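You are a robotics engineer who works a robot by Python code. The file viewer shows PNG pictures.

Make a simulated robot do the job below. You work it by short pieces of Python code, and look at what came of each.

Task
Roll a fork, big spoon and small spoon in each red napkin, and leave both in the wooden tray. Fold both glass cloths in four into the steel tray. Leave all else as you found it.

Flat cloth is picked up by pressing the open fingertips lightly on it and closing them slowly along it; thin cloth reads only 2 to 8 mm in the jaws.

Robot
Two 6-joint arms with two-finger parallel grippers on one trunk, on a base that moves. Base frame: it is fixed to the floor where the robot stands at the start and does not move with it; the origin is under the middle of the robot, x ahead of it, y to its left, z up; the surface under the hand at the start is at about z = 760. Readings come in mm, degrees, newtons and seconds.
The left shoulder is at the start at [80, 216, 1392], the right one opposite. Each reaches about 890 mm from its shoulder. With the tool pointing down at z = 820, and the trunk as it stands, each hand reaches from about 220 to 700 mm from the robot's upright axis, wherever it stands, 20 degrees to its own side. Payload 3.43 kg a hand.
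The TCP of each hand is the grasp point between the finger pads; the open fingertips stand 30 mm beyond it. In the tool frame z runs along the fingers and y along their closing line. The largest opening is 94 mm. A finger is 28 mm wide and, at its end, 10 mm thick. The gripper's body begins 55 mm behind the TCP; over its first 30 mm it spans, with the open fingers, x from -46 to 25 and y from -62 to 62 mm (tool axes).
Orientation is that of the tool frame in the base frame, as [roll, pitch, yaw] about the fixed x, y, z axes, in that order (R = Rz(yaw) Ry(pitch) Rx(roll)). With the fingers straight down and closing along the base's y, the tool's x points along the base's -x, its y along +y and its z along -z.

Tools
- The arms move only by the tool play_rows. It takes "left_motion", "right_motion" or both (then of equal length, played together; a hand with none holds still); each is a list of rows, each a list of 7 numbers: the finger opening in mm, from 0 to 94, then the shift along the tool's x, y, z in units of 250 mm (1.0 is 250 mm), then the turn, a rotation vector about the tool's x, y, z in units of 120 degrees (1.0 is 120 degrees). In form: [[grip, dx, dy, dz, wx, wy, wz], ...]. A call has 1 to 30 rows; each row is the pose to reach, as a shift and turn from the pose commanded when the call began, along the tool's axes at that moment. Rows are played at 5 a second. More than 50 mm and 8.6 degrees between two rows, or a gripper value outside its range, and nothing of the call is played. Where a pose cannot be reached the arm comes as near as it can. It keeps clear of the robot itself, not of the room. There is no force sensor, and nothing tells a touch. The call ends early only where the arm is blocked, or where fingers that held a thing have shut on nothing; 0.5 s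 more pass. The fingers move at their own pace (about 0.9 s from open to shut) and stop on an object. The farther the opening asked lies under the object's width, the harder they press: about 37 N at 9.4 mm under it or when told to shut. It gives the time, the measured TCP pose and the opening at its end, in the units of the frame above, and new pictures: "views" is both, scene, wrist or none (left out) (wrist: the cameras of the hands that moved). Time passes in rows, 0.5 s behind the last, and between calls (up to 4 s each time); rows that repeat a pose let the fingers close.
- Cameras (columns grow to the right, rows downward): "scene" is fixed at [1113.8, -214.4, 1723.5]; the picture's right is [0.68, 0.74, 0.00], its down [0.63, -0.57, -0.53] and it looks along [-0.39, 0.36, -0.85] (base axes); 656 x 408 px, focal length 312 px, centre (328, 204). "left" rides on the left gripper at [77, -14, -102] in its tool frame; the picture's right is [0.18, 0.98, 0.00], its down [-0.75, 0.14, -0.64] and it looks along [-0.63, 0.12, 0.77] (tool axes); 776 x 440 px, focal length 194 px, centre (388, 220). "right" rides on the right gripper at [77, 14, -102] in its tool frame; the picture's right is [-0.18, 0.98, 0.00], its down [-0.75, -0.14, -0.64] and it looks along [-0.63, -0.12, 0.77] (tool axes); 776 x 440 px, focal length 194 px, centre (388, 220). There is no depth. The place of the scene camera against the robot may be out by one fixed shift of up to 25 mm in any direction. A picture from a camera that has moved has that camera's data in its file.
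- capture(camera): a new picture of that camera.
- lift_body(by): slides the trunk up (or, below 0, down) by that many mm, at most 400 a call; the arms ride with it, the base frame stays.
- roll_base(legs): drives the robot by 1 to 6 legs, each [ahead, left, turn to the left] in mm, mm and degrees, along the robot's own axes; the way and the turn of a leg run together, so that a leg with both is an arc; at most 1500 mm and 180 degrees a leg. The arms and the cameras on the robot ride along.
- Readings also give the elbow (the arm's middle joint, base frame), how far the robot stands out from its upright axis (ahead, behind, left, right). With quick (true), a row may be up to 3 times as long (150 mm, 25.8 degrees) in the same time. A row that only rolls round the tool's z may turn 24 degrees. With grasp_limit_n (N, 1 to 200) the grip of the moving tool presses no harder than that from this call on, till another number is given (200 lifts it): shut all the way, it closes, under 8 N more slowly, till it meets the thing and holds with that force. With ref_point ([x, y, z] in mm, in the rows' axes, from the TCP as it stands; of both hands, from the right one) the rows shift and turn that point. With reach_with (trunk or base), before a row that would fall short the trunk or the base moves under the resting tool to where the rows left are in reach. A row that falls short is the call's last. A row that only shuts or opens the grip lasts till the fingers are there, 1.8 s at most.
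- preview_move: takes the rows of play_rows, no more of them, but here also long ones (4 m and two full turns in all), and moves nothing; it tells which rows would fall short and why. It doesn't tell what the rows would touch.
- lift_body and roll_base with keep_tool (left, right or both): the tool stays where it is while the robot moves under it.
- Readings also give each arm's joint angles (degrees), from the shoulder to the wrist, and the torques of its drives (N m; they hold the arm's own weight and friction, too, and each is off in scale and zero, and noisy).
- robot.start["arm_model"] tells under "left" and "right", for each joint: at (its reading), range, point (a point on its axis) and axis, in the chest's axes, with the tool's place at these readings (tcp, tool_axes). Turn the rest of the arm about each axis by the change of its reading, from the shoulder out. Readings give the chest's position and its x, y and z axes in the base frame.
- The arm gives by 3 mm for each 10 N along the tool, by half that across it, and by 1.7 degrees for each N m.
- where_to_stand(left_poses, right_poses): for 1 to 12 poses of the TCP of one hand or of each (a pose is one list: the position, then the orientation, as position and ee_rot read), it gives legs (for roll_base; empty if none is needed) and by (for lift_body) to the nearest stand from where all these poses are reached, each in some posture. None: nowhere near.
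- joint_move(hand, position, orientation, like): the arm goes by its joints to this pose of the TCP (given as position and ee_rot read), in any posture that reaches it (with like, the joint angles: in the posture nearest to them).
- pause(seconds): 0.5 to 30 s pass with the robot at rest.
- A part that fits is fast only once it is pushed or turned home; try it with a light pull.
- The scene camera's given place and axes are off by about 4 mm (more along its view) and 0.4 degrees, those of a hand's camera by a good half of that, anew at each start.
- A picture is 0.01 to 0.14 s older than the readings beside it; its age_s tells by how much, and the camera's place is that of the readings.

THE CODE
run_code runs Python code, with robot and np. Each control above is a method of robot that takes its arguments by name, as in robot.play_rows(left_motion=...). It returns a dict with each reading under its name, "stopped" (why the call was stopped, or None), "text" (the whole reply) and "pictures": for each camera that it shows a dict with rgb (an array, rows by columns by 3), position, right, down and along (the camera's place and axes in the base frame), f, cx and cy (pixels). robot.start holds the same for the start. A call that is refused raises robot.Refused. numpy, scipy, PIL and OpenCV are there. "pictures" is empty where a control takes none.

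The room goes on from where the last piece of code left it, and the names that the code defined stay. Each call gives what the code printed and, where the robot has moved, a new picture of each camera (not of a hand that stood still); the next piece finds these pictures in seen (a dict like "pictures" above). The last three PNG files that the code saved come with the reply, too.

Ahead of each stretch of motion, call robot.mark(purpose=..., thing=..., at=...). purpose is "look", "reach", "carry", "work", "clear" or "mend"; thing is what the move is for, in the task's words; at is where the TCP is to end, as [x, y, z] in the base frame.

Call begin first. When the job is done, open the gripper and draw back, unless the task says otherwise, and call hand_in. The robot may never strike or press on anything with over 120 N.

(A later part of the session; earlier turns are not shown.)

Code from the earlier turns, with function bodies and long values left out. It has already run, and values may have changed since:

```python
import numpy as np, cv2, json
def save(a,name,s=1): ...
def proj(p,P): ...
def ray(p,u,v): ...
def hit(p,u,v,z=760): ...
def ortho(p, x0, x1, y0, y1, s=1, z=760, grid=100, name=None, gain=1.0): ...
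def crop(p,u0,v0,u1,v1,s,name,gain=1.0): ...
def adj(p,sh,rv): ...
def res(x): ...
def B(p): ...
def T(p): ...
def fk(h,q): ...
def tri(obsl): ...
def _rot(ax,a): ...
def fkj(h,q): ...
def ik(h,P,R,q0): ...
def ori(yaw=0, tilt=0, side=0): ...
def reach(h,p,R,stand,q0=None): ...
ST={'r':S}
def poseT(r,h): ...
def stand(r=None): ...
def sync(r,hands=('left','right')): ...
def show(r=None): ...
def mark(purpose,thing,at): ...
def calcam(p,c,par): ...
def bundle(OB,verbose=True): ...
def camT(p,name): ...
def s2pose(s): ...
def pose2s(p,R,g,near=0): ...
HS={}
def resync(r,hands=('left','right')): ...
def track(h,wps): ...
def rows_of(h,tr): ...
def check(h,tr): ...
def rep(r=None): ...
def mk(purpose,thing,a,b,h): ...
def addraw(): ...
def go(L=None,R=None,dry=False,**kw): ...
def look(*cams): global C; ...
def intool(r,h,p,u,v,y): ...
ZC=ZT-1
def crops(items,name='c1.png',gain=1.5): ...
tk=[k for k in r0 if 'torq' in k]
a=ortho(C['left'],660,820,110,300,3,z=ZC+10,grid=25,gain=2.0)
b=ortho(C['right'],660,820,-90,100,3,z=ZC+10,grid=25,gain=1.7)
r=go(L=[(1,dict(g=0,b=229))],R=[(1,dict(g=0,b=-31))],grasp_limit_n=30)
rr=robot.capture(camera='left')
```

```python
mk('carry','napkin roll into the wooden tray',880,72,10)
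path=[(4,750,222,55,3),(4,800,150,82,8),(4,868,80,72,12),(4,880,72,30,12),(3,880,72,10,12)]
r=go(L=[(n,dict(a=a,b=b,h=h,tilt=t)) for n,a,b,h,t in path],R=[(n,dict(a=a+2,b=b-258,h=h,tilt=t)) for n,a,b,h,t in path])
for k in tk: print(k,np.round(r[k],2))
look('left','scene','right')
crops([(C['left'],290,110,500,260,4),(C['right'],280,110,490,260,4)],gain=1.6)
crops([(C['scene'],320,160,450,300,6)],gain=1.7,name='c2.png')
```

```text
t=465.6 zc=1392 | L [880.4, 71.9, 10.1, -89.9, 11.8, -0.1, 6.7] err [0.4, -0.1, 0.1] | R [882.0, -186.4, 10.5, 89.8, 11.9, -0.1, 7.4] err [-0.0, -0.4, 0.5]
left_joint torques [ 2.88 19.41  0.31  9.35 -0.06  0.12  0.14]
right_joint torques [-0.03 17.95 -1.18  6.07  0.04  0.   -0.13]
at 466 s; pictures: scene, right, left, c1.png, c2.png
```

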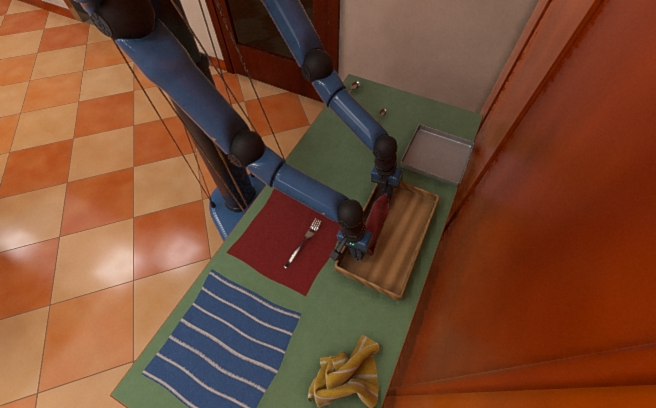

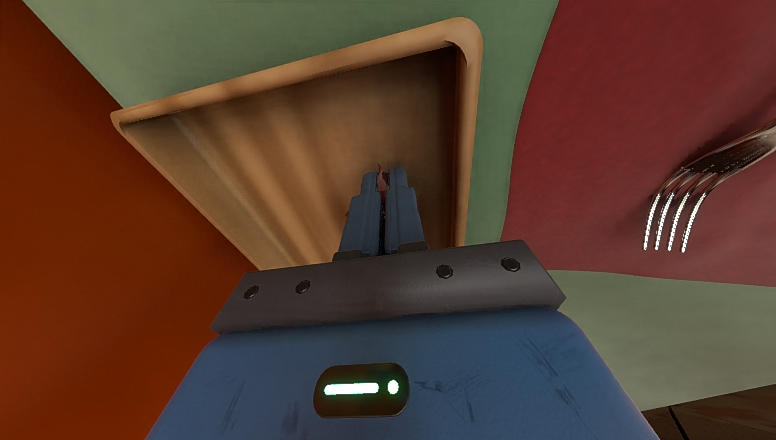

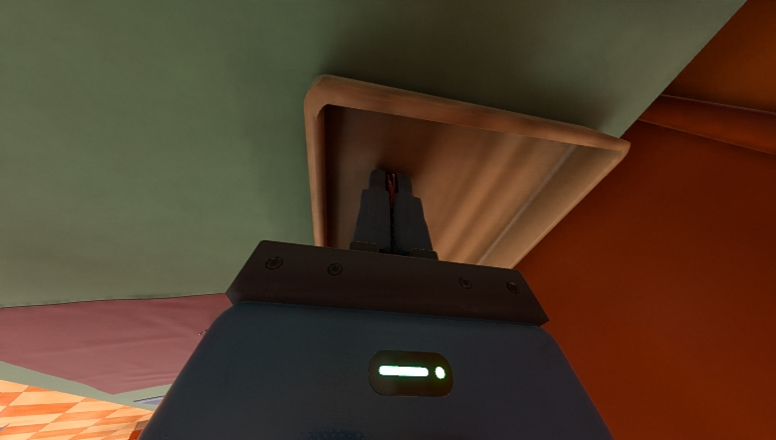

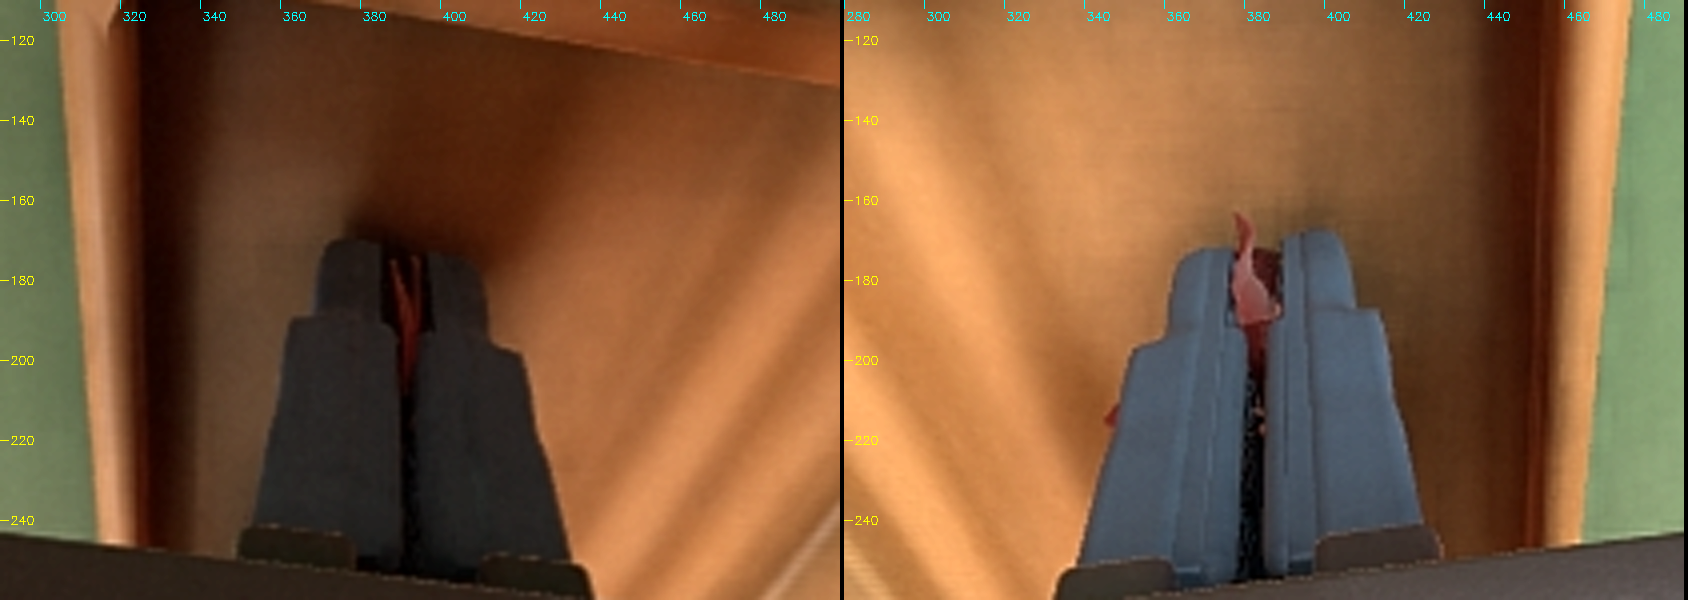

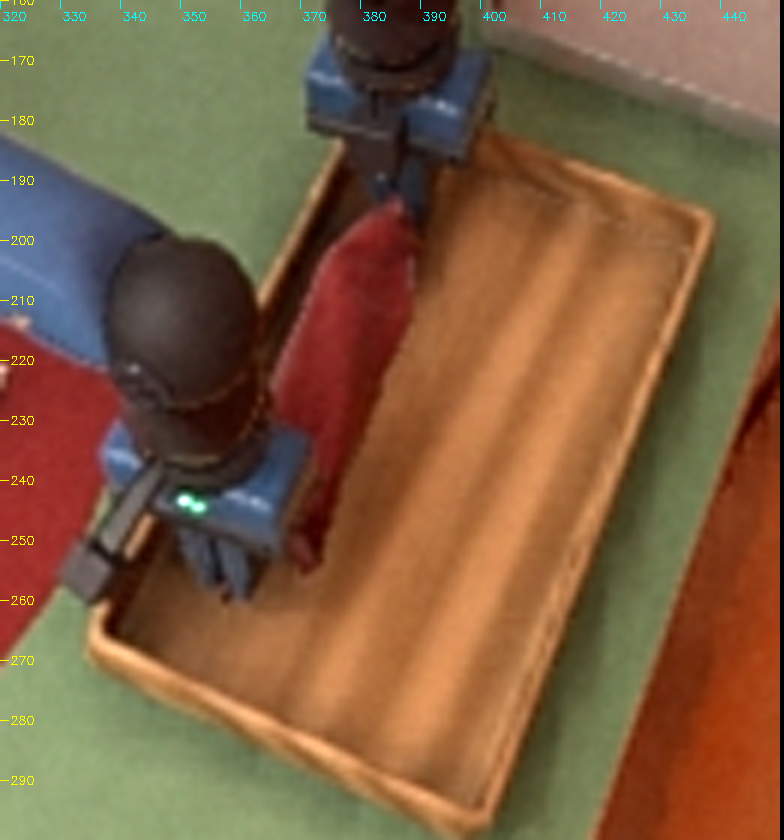

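```python
mk('clear','napkin roll',870,92,70)
r=go(L=[(3,dict(g=32,h=13)),(3,dict(b=90,h=22)),(3,dict(a=868,b=92,h=75))],R=[(3,dict(g=32,h=13)),(3,dict(b=-204,h=22)),(3,dict(a=870,b=-206,h=75))],grasp_limit_n=25)
look('left','right','scene'); c0=dict(C)
mk('reach','big spoon',513,526,62)
r=go(L=[(5,dict(a=760,b=200,h=100,tilt=6)),(10,dict(a=520,b=505,h=66,tilt=0))],R=[(7,dict(a=760,b=-240,h=100,tilt=0,g=36))])
look('left','scene','right')
crops([(c0['left'],290,90,500,260,3),(c0['right'],280,90,490,260,3)],gain=1.6)
crops([(C['scene'],320,160,450,300,6)],gain=1.7,name='c2.png')
a=ortho(C['left'],450,760,400,660,3,z=ZC+9,grid=50,gain=1.9,name='o2.png')
```

```text
t=468.4 zc=1392 | L [867.7, 91.9, 75.4, -89.9, 12.2, 0.0, 31.8] err [-0.3, -0.1, 0.4] | R [870.0, -206.0, 75.2, 89.9, 11.9, -0.1, 31.8] err [-0.0, -0.0, 0.2]
t=471.8 zc=1392 | L [519.2, 504.9, 66.0, -90.2, 0.2, -0.3, 31.8] err [-0.8, -0.1, 0.0] | R [759.9, -239.5, 100.1, 89.9, -0.0, -0.0, 35.9] err [-0.1, 0.5, 0.1]
at 472 s; pictures: scene, right, left, c1.png, c2.png, o2.png
```

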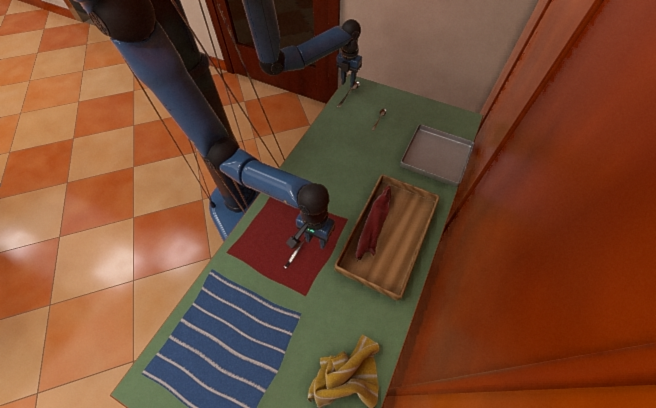

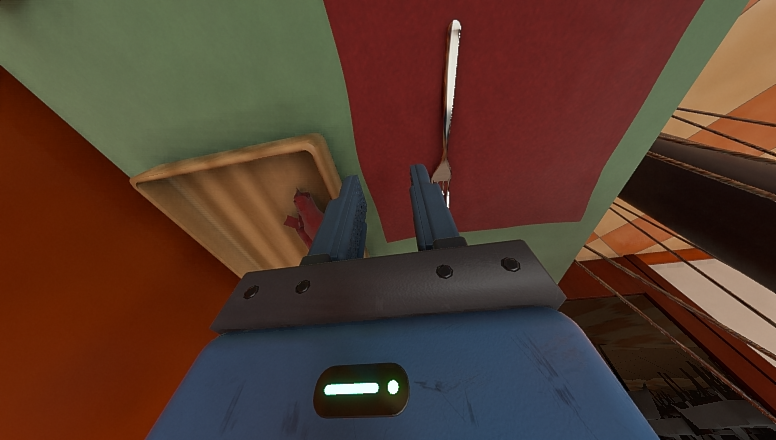

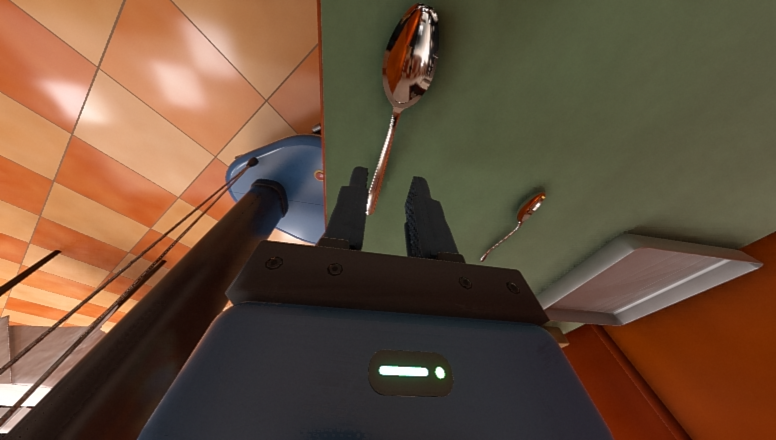

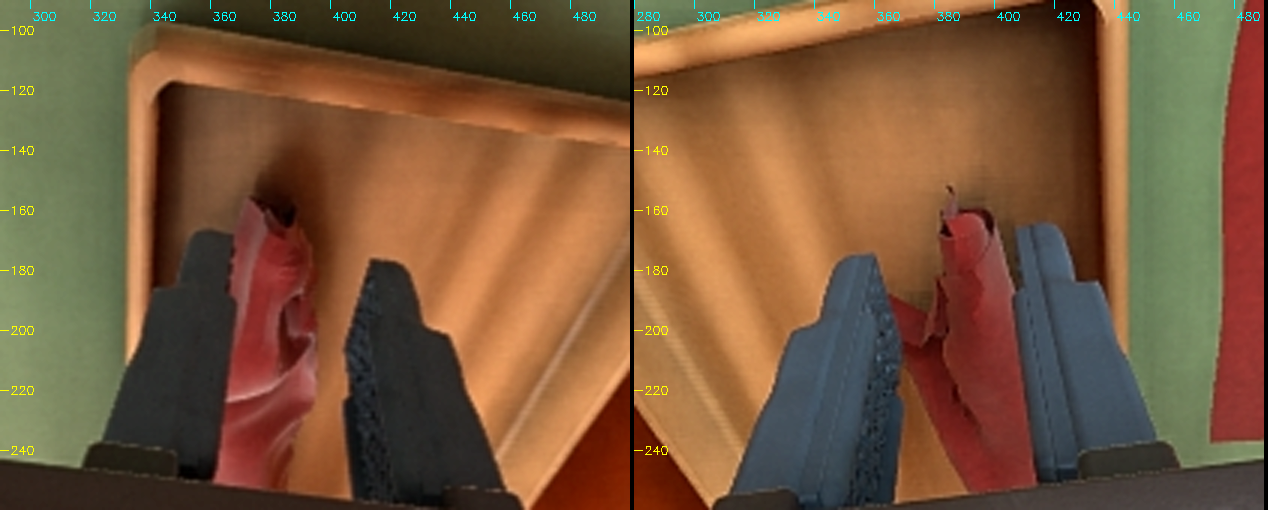

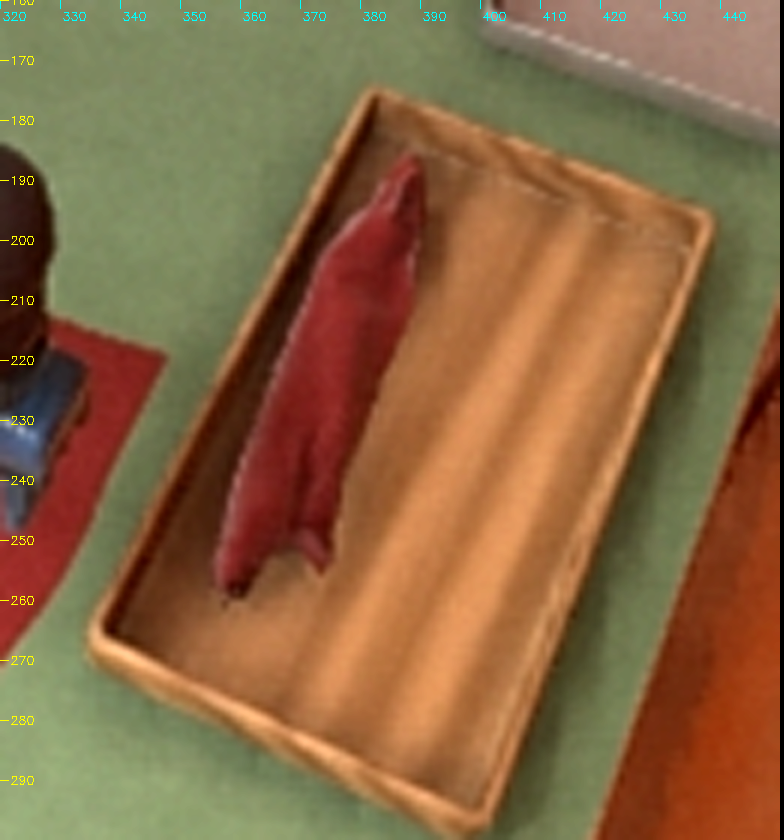

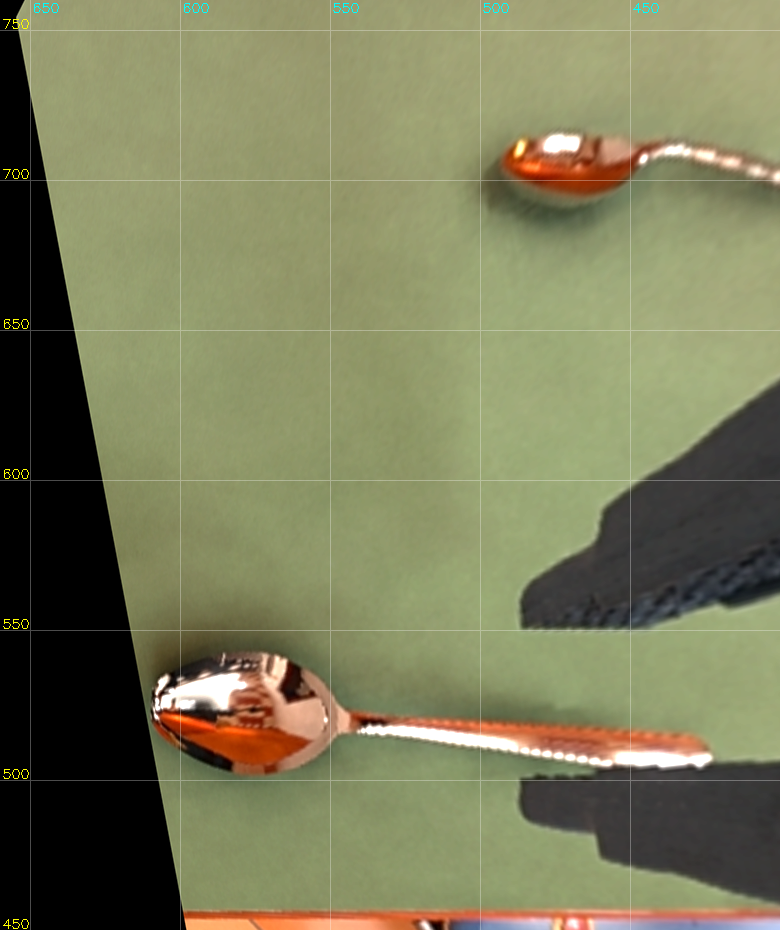

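```python
b=ortho(C['right'],460,820,-400,-50,2.5,z=ZC+6,grid=25,gain=1.7,name='o2.png')
mk('reach','big spoon',517,521,8.5)
r=go(L=[(5,dict(a=517,b=521,h=8.5,yaw=-95,g=30))])
r=go(L=[(1,dict(g=0))])
print(r['stands out'],r['trunk travel left (down, up)'])
```

```text
t=473.4 zc=1392 | L [517.1, 520.8, 8.4, -95.1, -0.2, -0.1, 28.9] err [0.1, -0.2, -0.1] | R [759.8, -239.9, 100.0, 89.9, -0.0, -0.0, 35.9] err [-0.2, 0.1, 0.0]
t=475.2 zc=1392 | L [517.0, 521.3, 8.4, -95.1, -0.2, -0.1, 6.3] err [-0.0, 0.3, -0.1] | R [759.8, -239.9, 100.0, 89.9, -0.0, -0.0, 35.9] err [-0.2, 0.1, 0.0]
[580.0, 380.0, 590.0, 380.0] [-723.0, 117.0]
at 475 s; pictures: scene, left, o2.png
```

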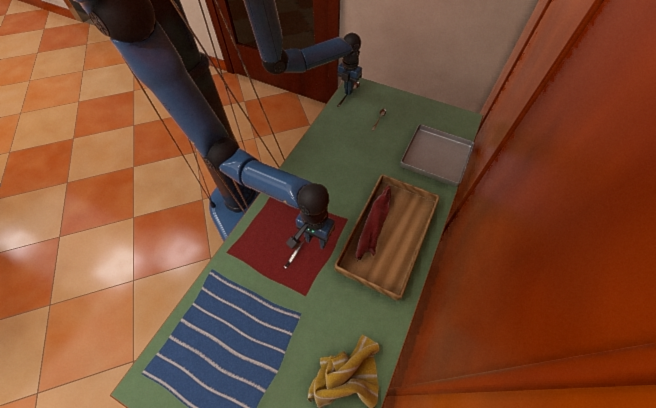

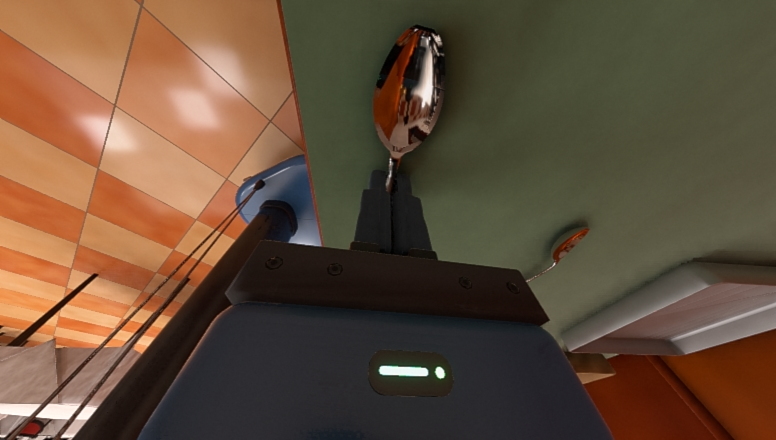

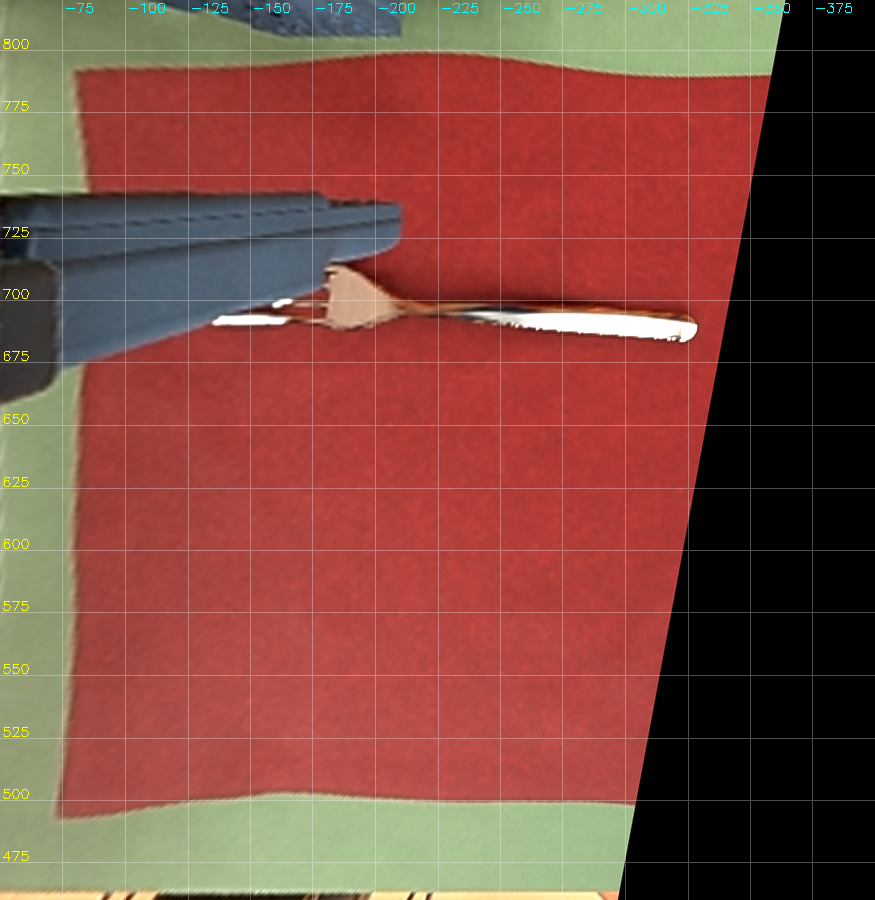

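```python
mk('carry','big spoon to the second red napkin',696,-224,60)
r=go(L=[(3,dict(a=522,b=510,h=48)),(14,dict(a=682,b=-72,h=72,yaw=-94.5))])
r=robot.roll_base(legs=[[14,-148,0.6]]); resync(r); rep(r); print(stand(),HS)
look('left','scene','right')
a=ortho(C['left'],600,820,-300,-40,4,z=ZC+8,grid=25,gain=1.9,name='o2.png')
```

```text
t=479.7 zc=1392 | L [682.2, -72.7, 71.8, -94.7, -0.1, 0.1, 6.3] err [0.2, -0.7, -0.2] | R [760.0, -239.9, 99.8, 89.9, -0.0, -0.0, 35.9] err [0.0, 0.1, -0.2]
t=481.3 zc=1392 | L [696.2, -211.0, 72.8, -93.9, -0.1, -0.1, 6.3] err [0.0, 0.0, 0.0] | R [776.7, -377.9, 100.9, 90.7, 0.0, -0.2, 35.9] err [0.0, 0.0, 0.0]
(np.float64(246.62757658243942), np.float64(-106.93964872334756), np.float64(0.1610006162727622), np.float64(1391.9)) {'left': array([ 696.2 , -211.  ,   72.8 ,  -93.87,   -0.11,   -0.09,    0.  ]), 'right': array([ 776.74, -377.9 ,  100.9 ,   90.73,    0.  ,   -0.2 ,   36.  ])}
at 481 s; pictures: scene, right, left, o2.png
```

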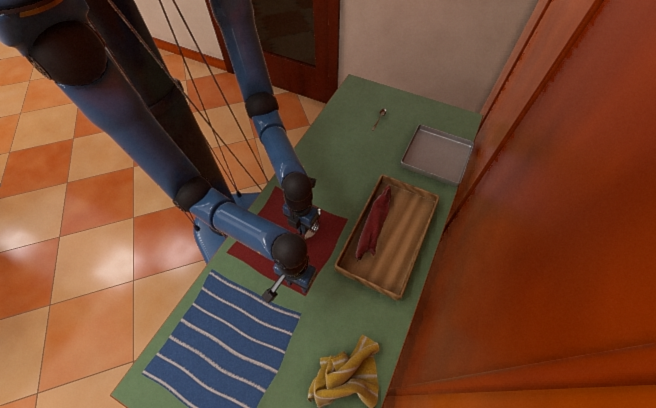

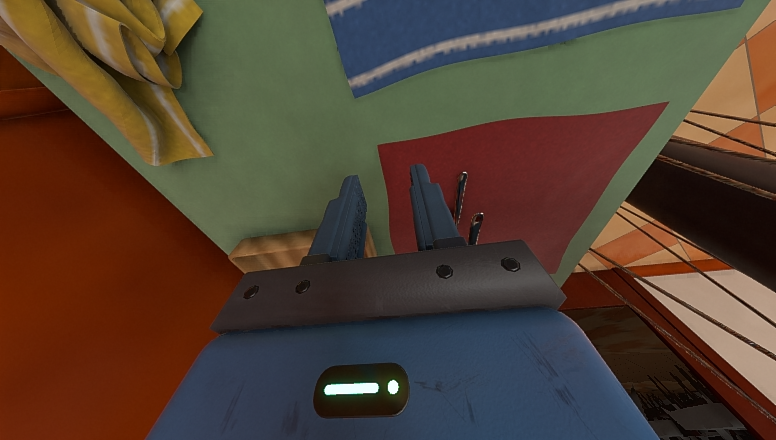

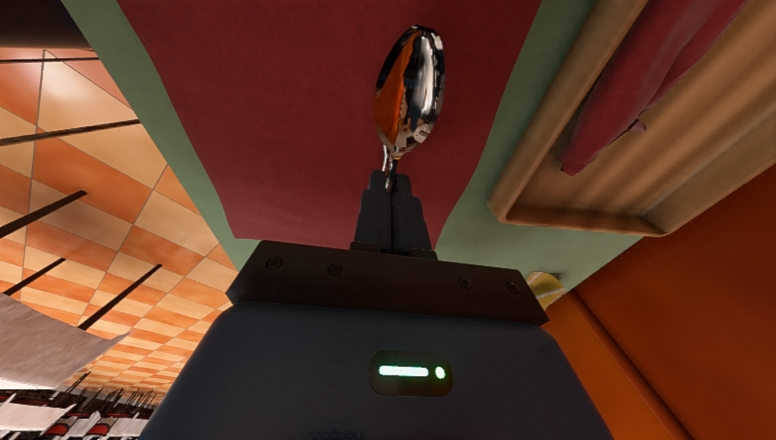

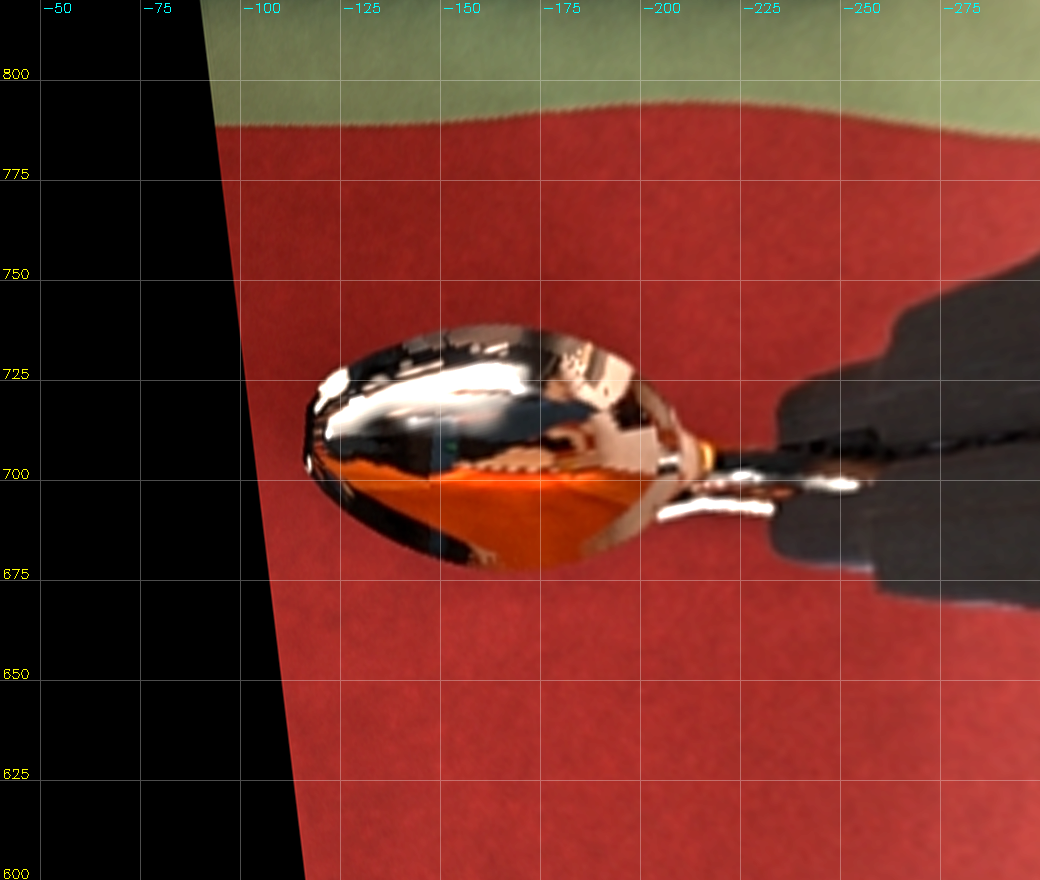

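```python
b=ortho(C['right'],620,820,-420,-240,4,z=ZC+4,grid=25,gain=1.7,name='o2.png')
y=ortho(C['right'],860,1100,-640,-360,3,z=ZC+15,grid=50,gain=1.5,name='o1.png')
```

```text
at 481 s; pictures: o2.png, o1.png
```

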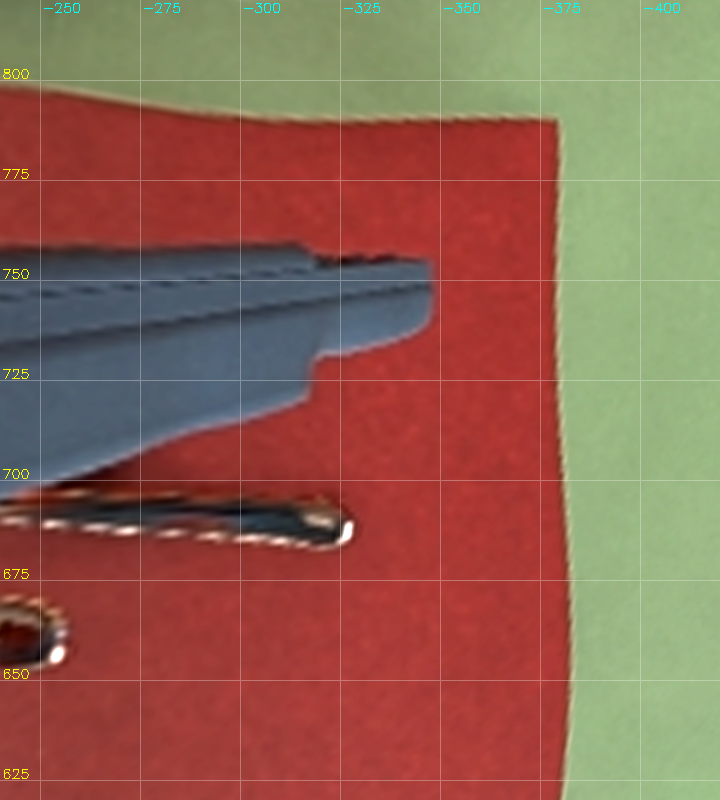

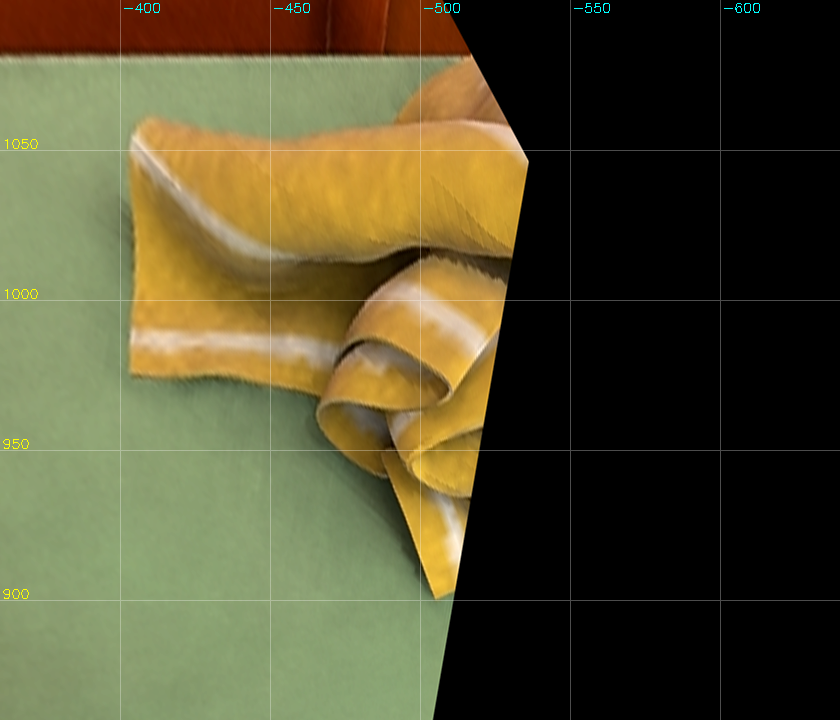

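```python
mk('carry','big spoon onto the fork',695,-224,16)
r=go(L=[(4,dict(a=695,b=-224,h=28,yaw=-94.5,tilt=0,side=0)),(2,dict(h=16)),(1,dict(g=28))])
look('left'); c0=C['left']
mk('reach','small spoon',703,425,62)
r=go(L=[(3,dict(h=62,b=-212)),(15,dict(a=703,b=420,h=62,yaw=-89))])
look('left','scene','right')
a=ortho(C['left'],640,780,340,520,4,z=ZC+9,grid=25,gain=1.9,name='o2.png')
crops([(c0,300,0,500,240,3),(C['scene'],260,195,350,285,8)],gain=1.7)
```

```text
t=483.2 zc=1392 | L [695.0, -226.4, 15.8, -94.4, 0.0, 0.2, 28.1] err [-0.0, -2.4, -0.2] | R [776.9, -380.2, 100.0, 90.7, -0.0, -0.0, 35.9] err [0.2, -2.3, -0.9]
t=487.9 zc=1392 | L [702.7, 418.4, 63.0, -88.9, 0.3, 0.0, 28.1] err [-0.3, -1.6, 1.0] | R [776.9, -380.1, 100.0, 90.7, -0.0, -0.0, 35.9] err [0.2, -2.2, -0.9]
at 488 s; pictures: scene, left, o2.png, c1.png
```

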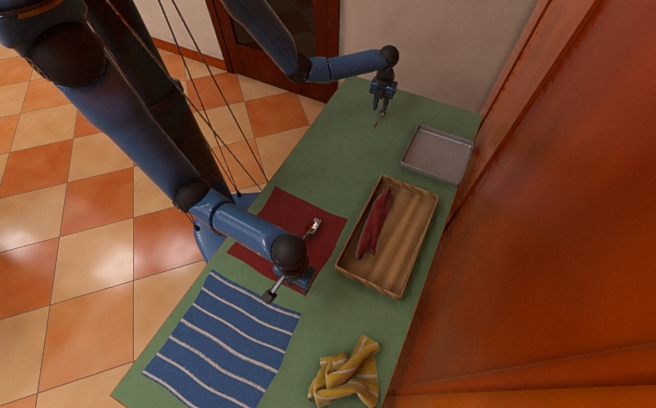

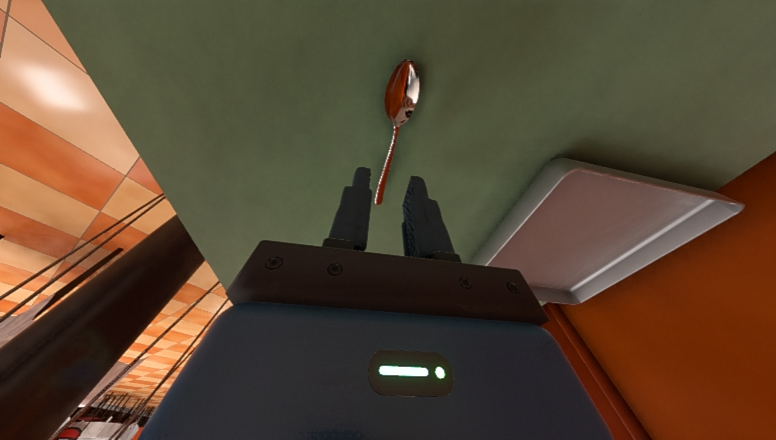

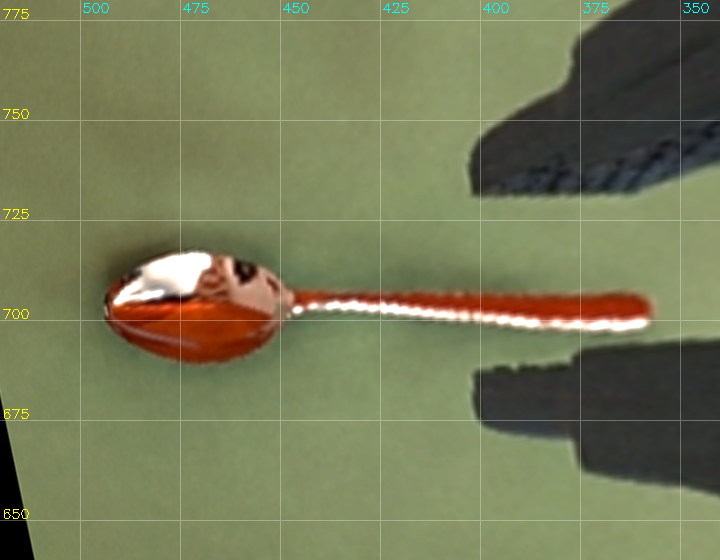

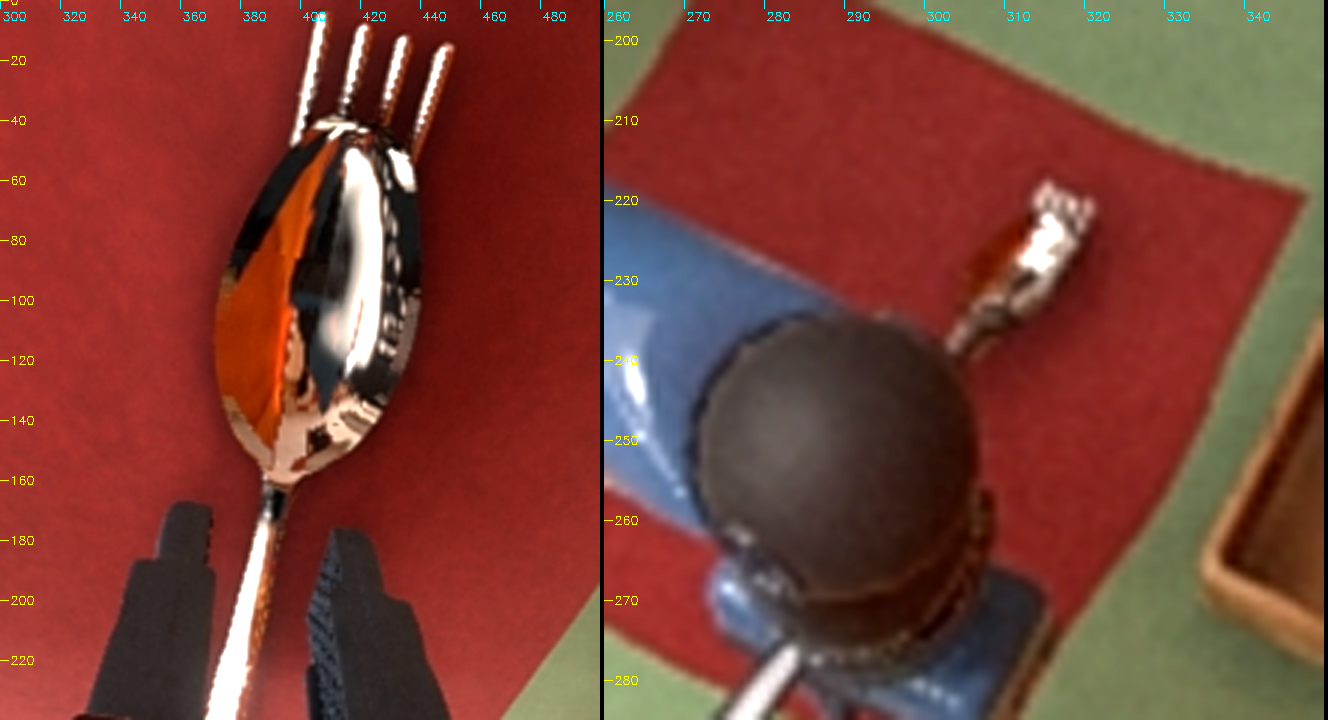

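```python
resync(ST['r']); HS['left'][6]=28; HS['right'][6]=36
mk('reach','small spoon',704,427,7)
r=go(L=[(5,dict(a=704,b=427,h=7,yaw=-91,tilt=0,side=0))])
r=go(L=[(1,dict(g=0))])
assert r['left_grip_width']>3
mk('carry','small spoon onto the big spoon',696,-214,24.5)
r=go(L=[(3,dict(a=704,b=415,h=48)),(14,dict(a=697,b=-185,h=66,yaw=-94.5)),(3,dict(a=696,b=-214,h=38)),(2,dict(h=24.5)),(1,dict(g=26))])
mk('reach','second red napkin, far edge',765,-102,55)
r=go(L=[(3,dict(h=66,b=-208)),(5,dict(a=758,b=-115,h=60,g=38,yaw=-90))],R=[(8,dict(a=763,b=-352,h=60,g=38,yaw=90,tilt=0,side=0))])
look('left','scene','right')
a=ortho(C['left'],620,820,-220,-40,3.3,z=ZC+2,grid=25,gain=1.9); b=ortho(C['right'],620,820,-420,-240,3.3,z=ZC+2,grid=25,gain=1.7)
save(np.hstack([a,b]),'o2.png')
```

```text
t=489.5 zc=1392 | L [704.4, 427.0, 6.8, -91.3, -0.3, 0.2, 28.1] err [0.4, -0.0, -0.2] | R [776.9, -380.2, 100.0, 90.7, -0.0, -0.0, 35.9] err [-0.0, -0.1, 0.0]
STOPPED time_s: 491.8
left_position: [509.5, 647.6, 802.7]
left_ee_rot: [-179.8, -0.4, 109.3]
left_grip_width: 0.0
left_joint angles: [39.9, 24.4, 0.0, 59.7, -0.5, -84.0, -131.3]
left_joint torques: [1.52, 16.84, 0.54, 7.77, -0.09, 0.19, 0.2]
left_elbow: [358.0, 374.0, 1077.0]
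right_position: [861.0, -81.5, 892.0]
right_ee_rot: [-180.0, 0.0, -68.6]
right_grip_width: 35.9
right_joint angles: [7.0, 16.0, 0.0, 88.4, 0.0, -104.4, -97.6]
right_joint torques: [-0.02, 14.6, -1.22, 6.8, 0.07, -0.07, 0.01]
right_elbow: [553.0, -157.0, 1054.0]
left joints allow a turn about the tool's z of: [40.0, -300.0]
trunk
t=491.8 zc=1392 | L [705.2, 426.3, 10.7, -91.4, -0.2, 0.4, 0.0] err [1.2, -0.7, 3.7] | R [776.8, -380.2, 100.0, 90.7, -0.0, -0.0, 35.9] err [-0.1, -0.1, 0.0]
Traceback (most recent call last):
  File "code128", line 5, in <module>
    assert r['left_grip_width']>3
           ^^^^^^^^^^^^^^^^^^^^^^
AssertionError
at 492 s; pictures: scene, left
```

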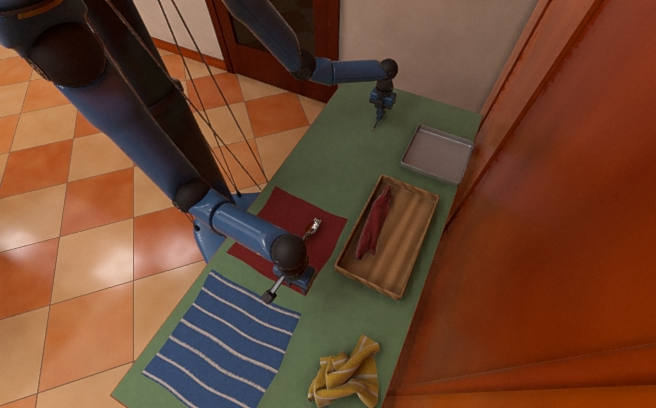

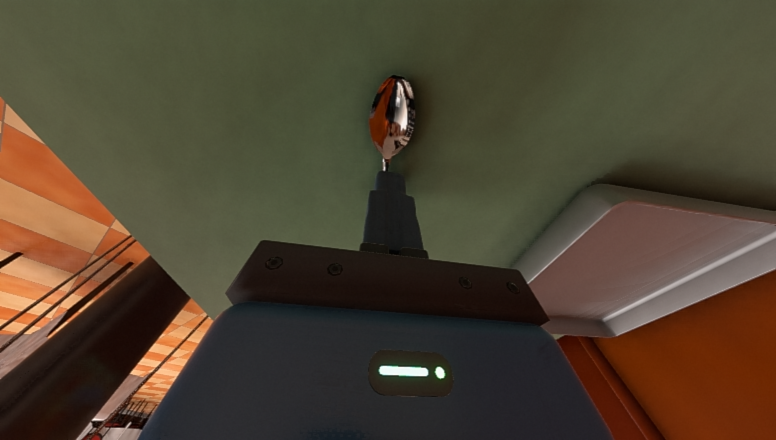

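```python
print(r['text'][600:1400])
resync(r,hands=('left',))
mk('mend','small spoon',703,426,3.5)
r=go(L=[(2,dict(h=16,g=28))])
resync(r,hands=('left',)); HS['left'][6]=28
look('left')
a=ortho(C['left'],640,780,360,520,4,z=ZC+8,grid=25,gain=1.9,name='o2.png')
```

```text
travel left (down, up): [-724.0, 116.0]
robot x, y, heading: [271.3, -13.2, 20.9]
stands out: [580.0, 390.0, 640.0, 380.0]
chest position: [270.1, -16.0, 1391.8]
chest axes: [[0.9347, 0.3553, -0.0001], [-0.3553, 0.9347, 0.0001], [0.0001, -0.0001, 1.0]]
stopped in row 1 (left hand): the held thing left the tool; the commanded pose is now the measured one
t=492.7 zc=1392 | L [705.0, 427.1, 14.9, -91.4, -0.2, 0.4, 28.1] err [-0.2, 0.8, -1.1] | R [776.9, -380.2, 100.0, 90.7, -0.0, -0.0, 35.9] err [-0.0, -0.1, 0.0]
at 493 s; pictures: scene, left, o2.png
```

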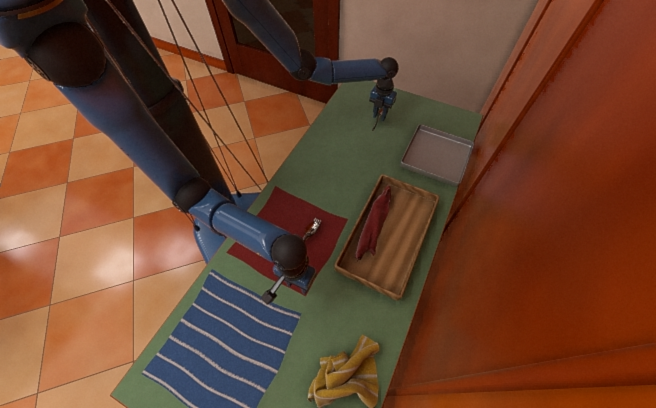

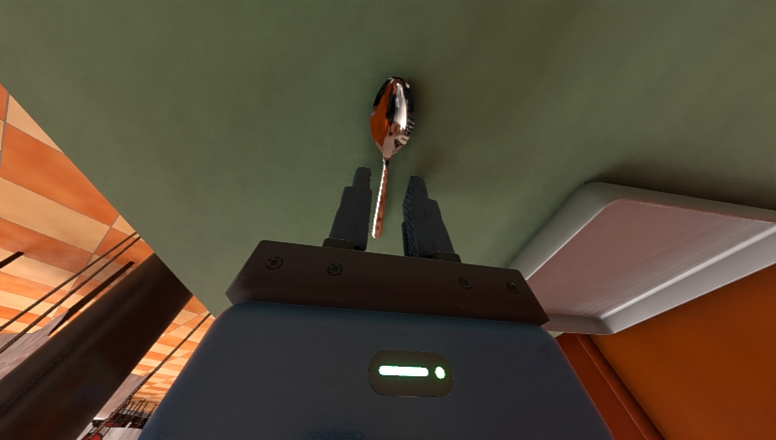

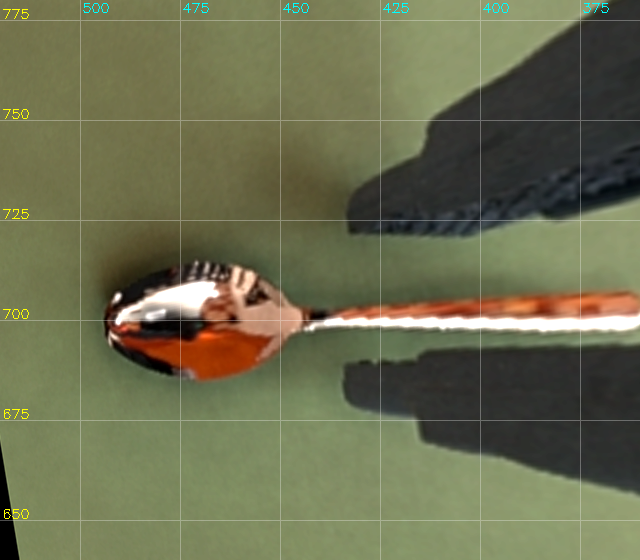

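```python
mk('mend','small spoon',701.5,425,3.5)
r=go(L=[(3,dict(a=701.5,b=425,h=3.5,yaw=-88.5,tilt=0,side=0))])
r=go(L=[(1,dict(g=0))])
assert r['left_grip_width']>3
mk('carry','small spoon onto the big spoon',696,-214,23.5)
r=go(L=[(3,dict(a=702,b=413,h=48)),(14,dict(a=697,b=-185,h=66,yaw=-94.5)),(3,dict(a=696,b=-214,h=38)),(2,dict(h=23.5)),(1,dict(g=26))])
mk('reach','second red napkin, far edge',765,-102,55)
r=go(L=[(3,dict(h=66,b=-208)),(5,dict(a=758,b=-115,h=60,g=38,yaw=-90))],R=[(8,dict(a=763,b=-352,h=60,g=38,yaw=90,tilt=0,side=0))])
look('left','scene','right')
a=ortho(C['left'],620,820,-220,-40,3.3,z=ZC+2,grid=25,gain=1.9); b=ortho(C['right'],620,820,-420,-240,3.3,z=ZC+2,grid=25,gain=1.7)
save(np.hstack([a,b]),'o2.png')
```

```text
t=493.7 zc=1392 | L [701.7, 424.6, 3.9, -88.6, -0.1, -0.0, 28.1] err [0.2, -0.4, 0.4] | R [776.9, -380.2, 100.0, 90.7, -0.0, -0.0, 35.9] err [-0.0, -0.1, 0.0]
t=495.9 zc=1392 | L [701.5, 425.1, 4.1, -88.6, -0.2, -0.0, 5.5] err [0.0, 0.1, 0.6] | R [776.9, -380.3, 100.0, 90.7, -0.0, -0.0, 35.9] err [-0.1, -0.2, 0.0]
t=501.6 zc=1392 | L [696.5, -214.2, 24.1, -94.5, 0.1, -0.0, 26.6] err [0.5, -0.2, 0.6] | R [776.9, -380.3, 100.0, 90.7, -0.0, -0.0, 35.9] err [-0.1, -0.2, 0.0]
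t=504.0 zc=1392 | L [758.5, -115.2, 60.4, -90.2, -0.0, -0.3, 38.5] err [0.5, -0.2, 0.4] | R [763.0, -352.0, 59.6, 90.2, -0.1, -0.1, 38.9] err [0.0, 0.0, -0.4]
at 504 s; pictures: scene, right, left, o2.png
```

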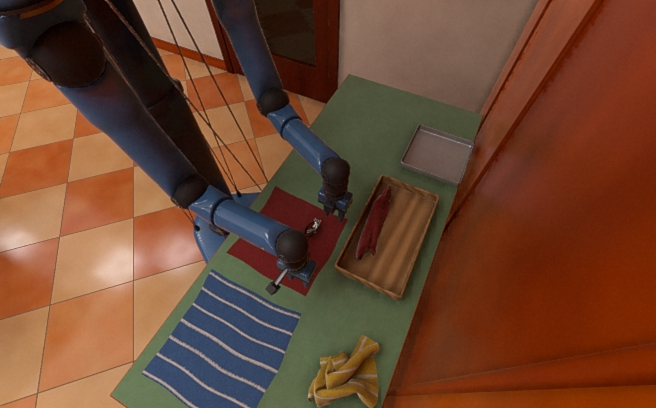

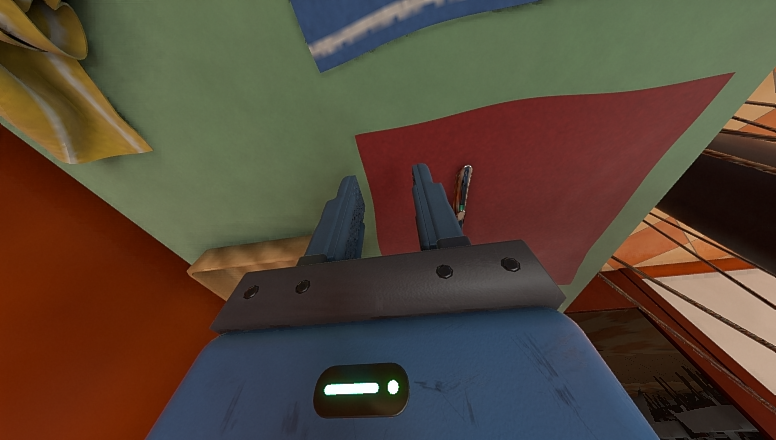

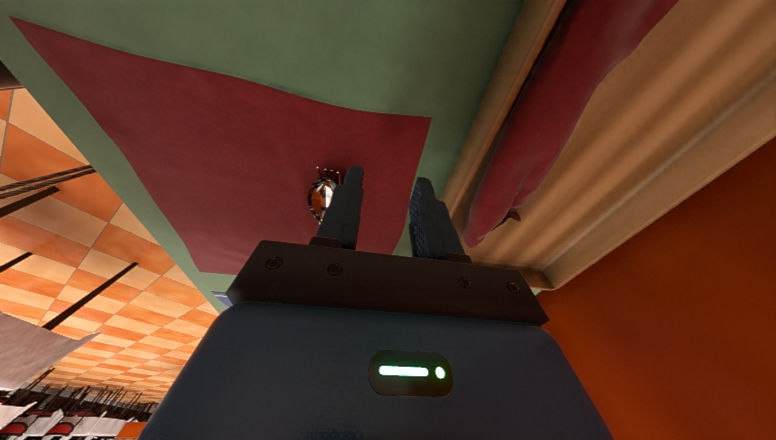

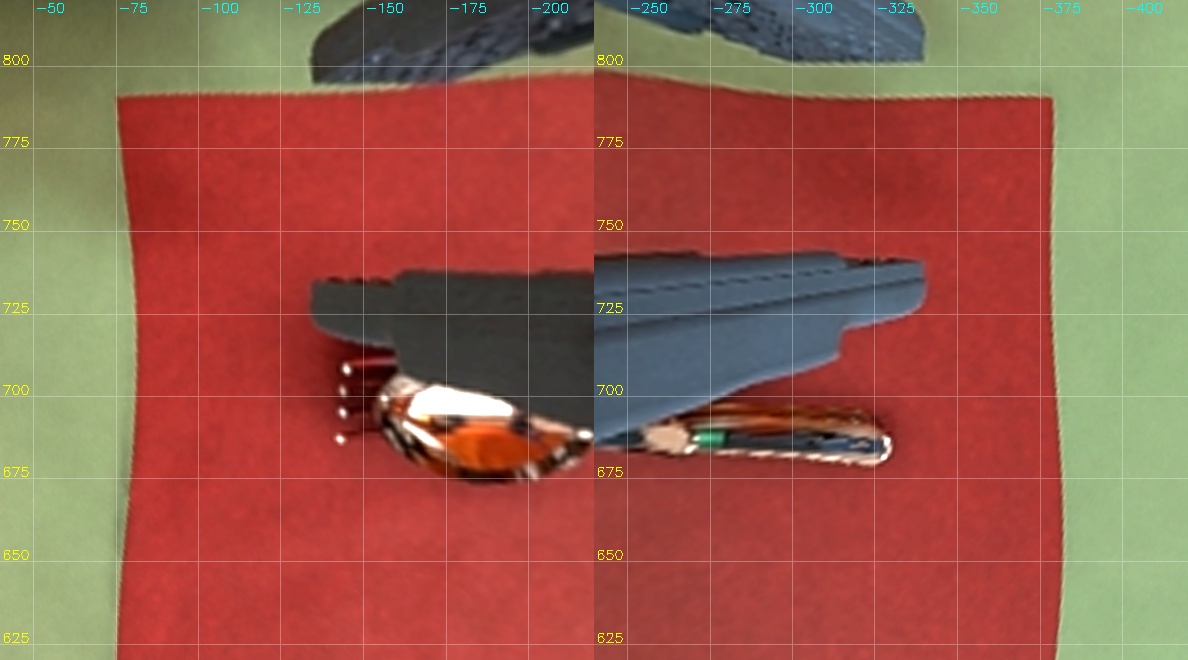

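```python
mk('reach','second red napkin, far edge',766,-104,-3.2)
r=go(L=[(4,dict(a=766,b=-104,h=12)),(2,dict(h=-3.4))],R=[(4,dict(a=766,b=-356,h=12)),(2,dict(h=-2.6))])
mk('work','second red napkin, fold over the cutlery',670,-104,16)
r=go(L=[(2,dict(g=0))],R=[(2,dict(g=0))],grasp_limit_n=200)
assert r['left_grip_width']>1 and r['right_grip_width']>1
r=go(L=[(4,dict(a=742,h=42,tilt=10)),(3,dict(a=710,h=52,tilt=22)),(4,dict(a=678,h=27,tilt=34)),(2,dict(a=670,h=16,tilt=36))],
     R=[(4,dict(a=738,h=44,tilt=10)),(3,dict(a=702,h=54,tilt=22)),(4,dict(a=664,h=26,tilt=34)),(2,dict(a=655,h=15,tilt=36))])
look('left','scene','right')
crops([(C['left'],250,90,520,260,3),(C['right'],250,90,520,260,3)],gain=1.8)
crops([(C['scene'],220,175,360,300,6)],gain=1.7,name='c2.png')
```

```text
t=506.3 zc=1392 | L [766.3, -103.9, -0.9, -90.2, -0.0, -0.2, 38.5] err [0.3, 0.1, 2.5] | R [766.1, -356.1, -0.9, 90.2, 0.2, -0.2, 37.7] err [0.1, -0.1, 1.7]
t=512.9 zc=1392 | L [766.6, -104.3, -0.9, -90.1, 0.2, -0.1, 2.2] err [0.6, -0.3, 2.5] | R [766.2, -356.5, -0.9, 89.8, 0.2, -0.0, 5.9] err [0.2, -0.5, 1.7]
t=516.1 zc=1392 | L [671.0, -104.4, 17.1, -90.1, 35.8, -0.3, 2.2] err [1.0, -0.4, 1.1] | R [654.8, -356.1, 15.3, 90.0, 36.1, -0.1, 2.2] err [-0.2, -0.1, 0.3]
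at 516 s; pictures: scene, right, left, c1.png, c2.png
```

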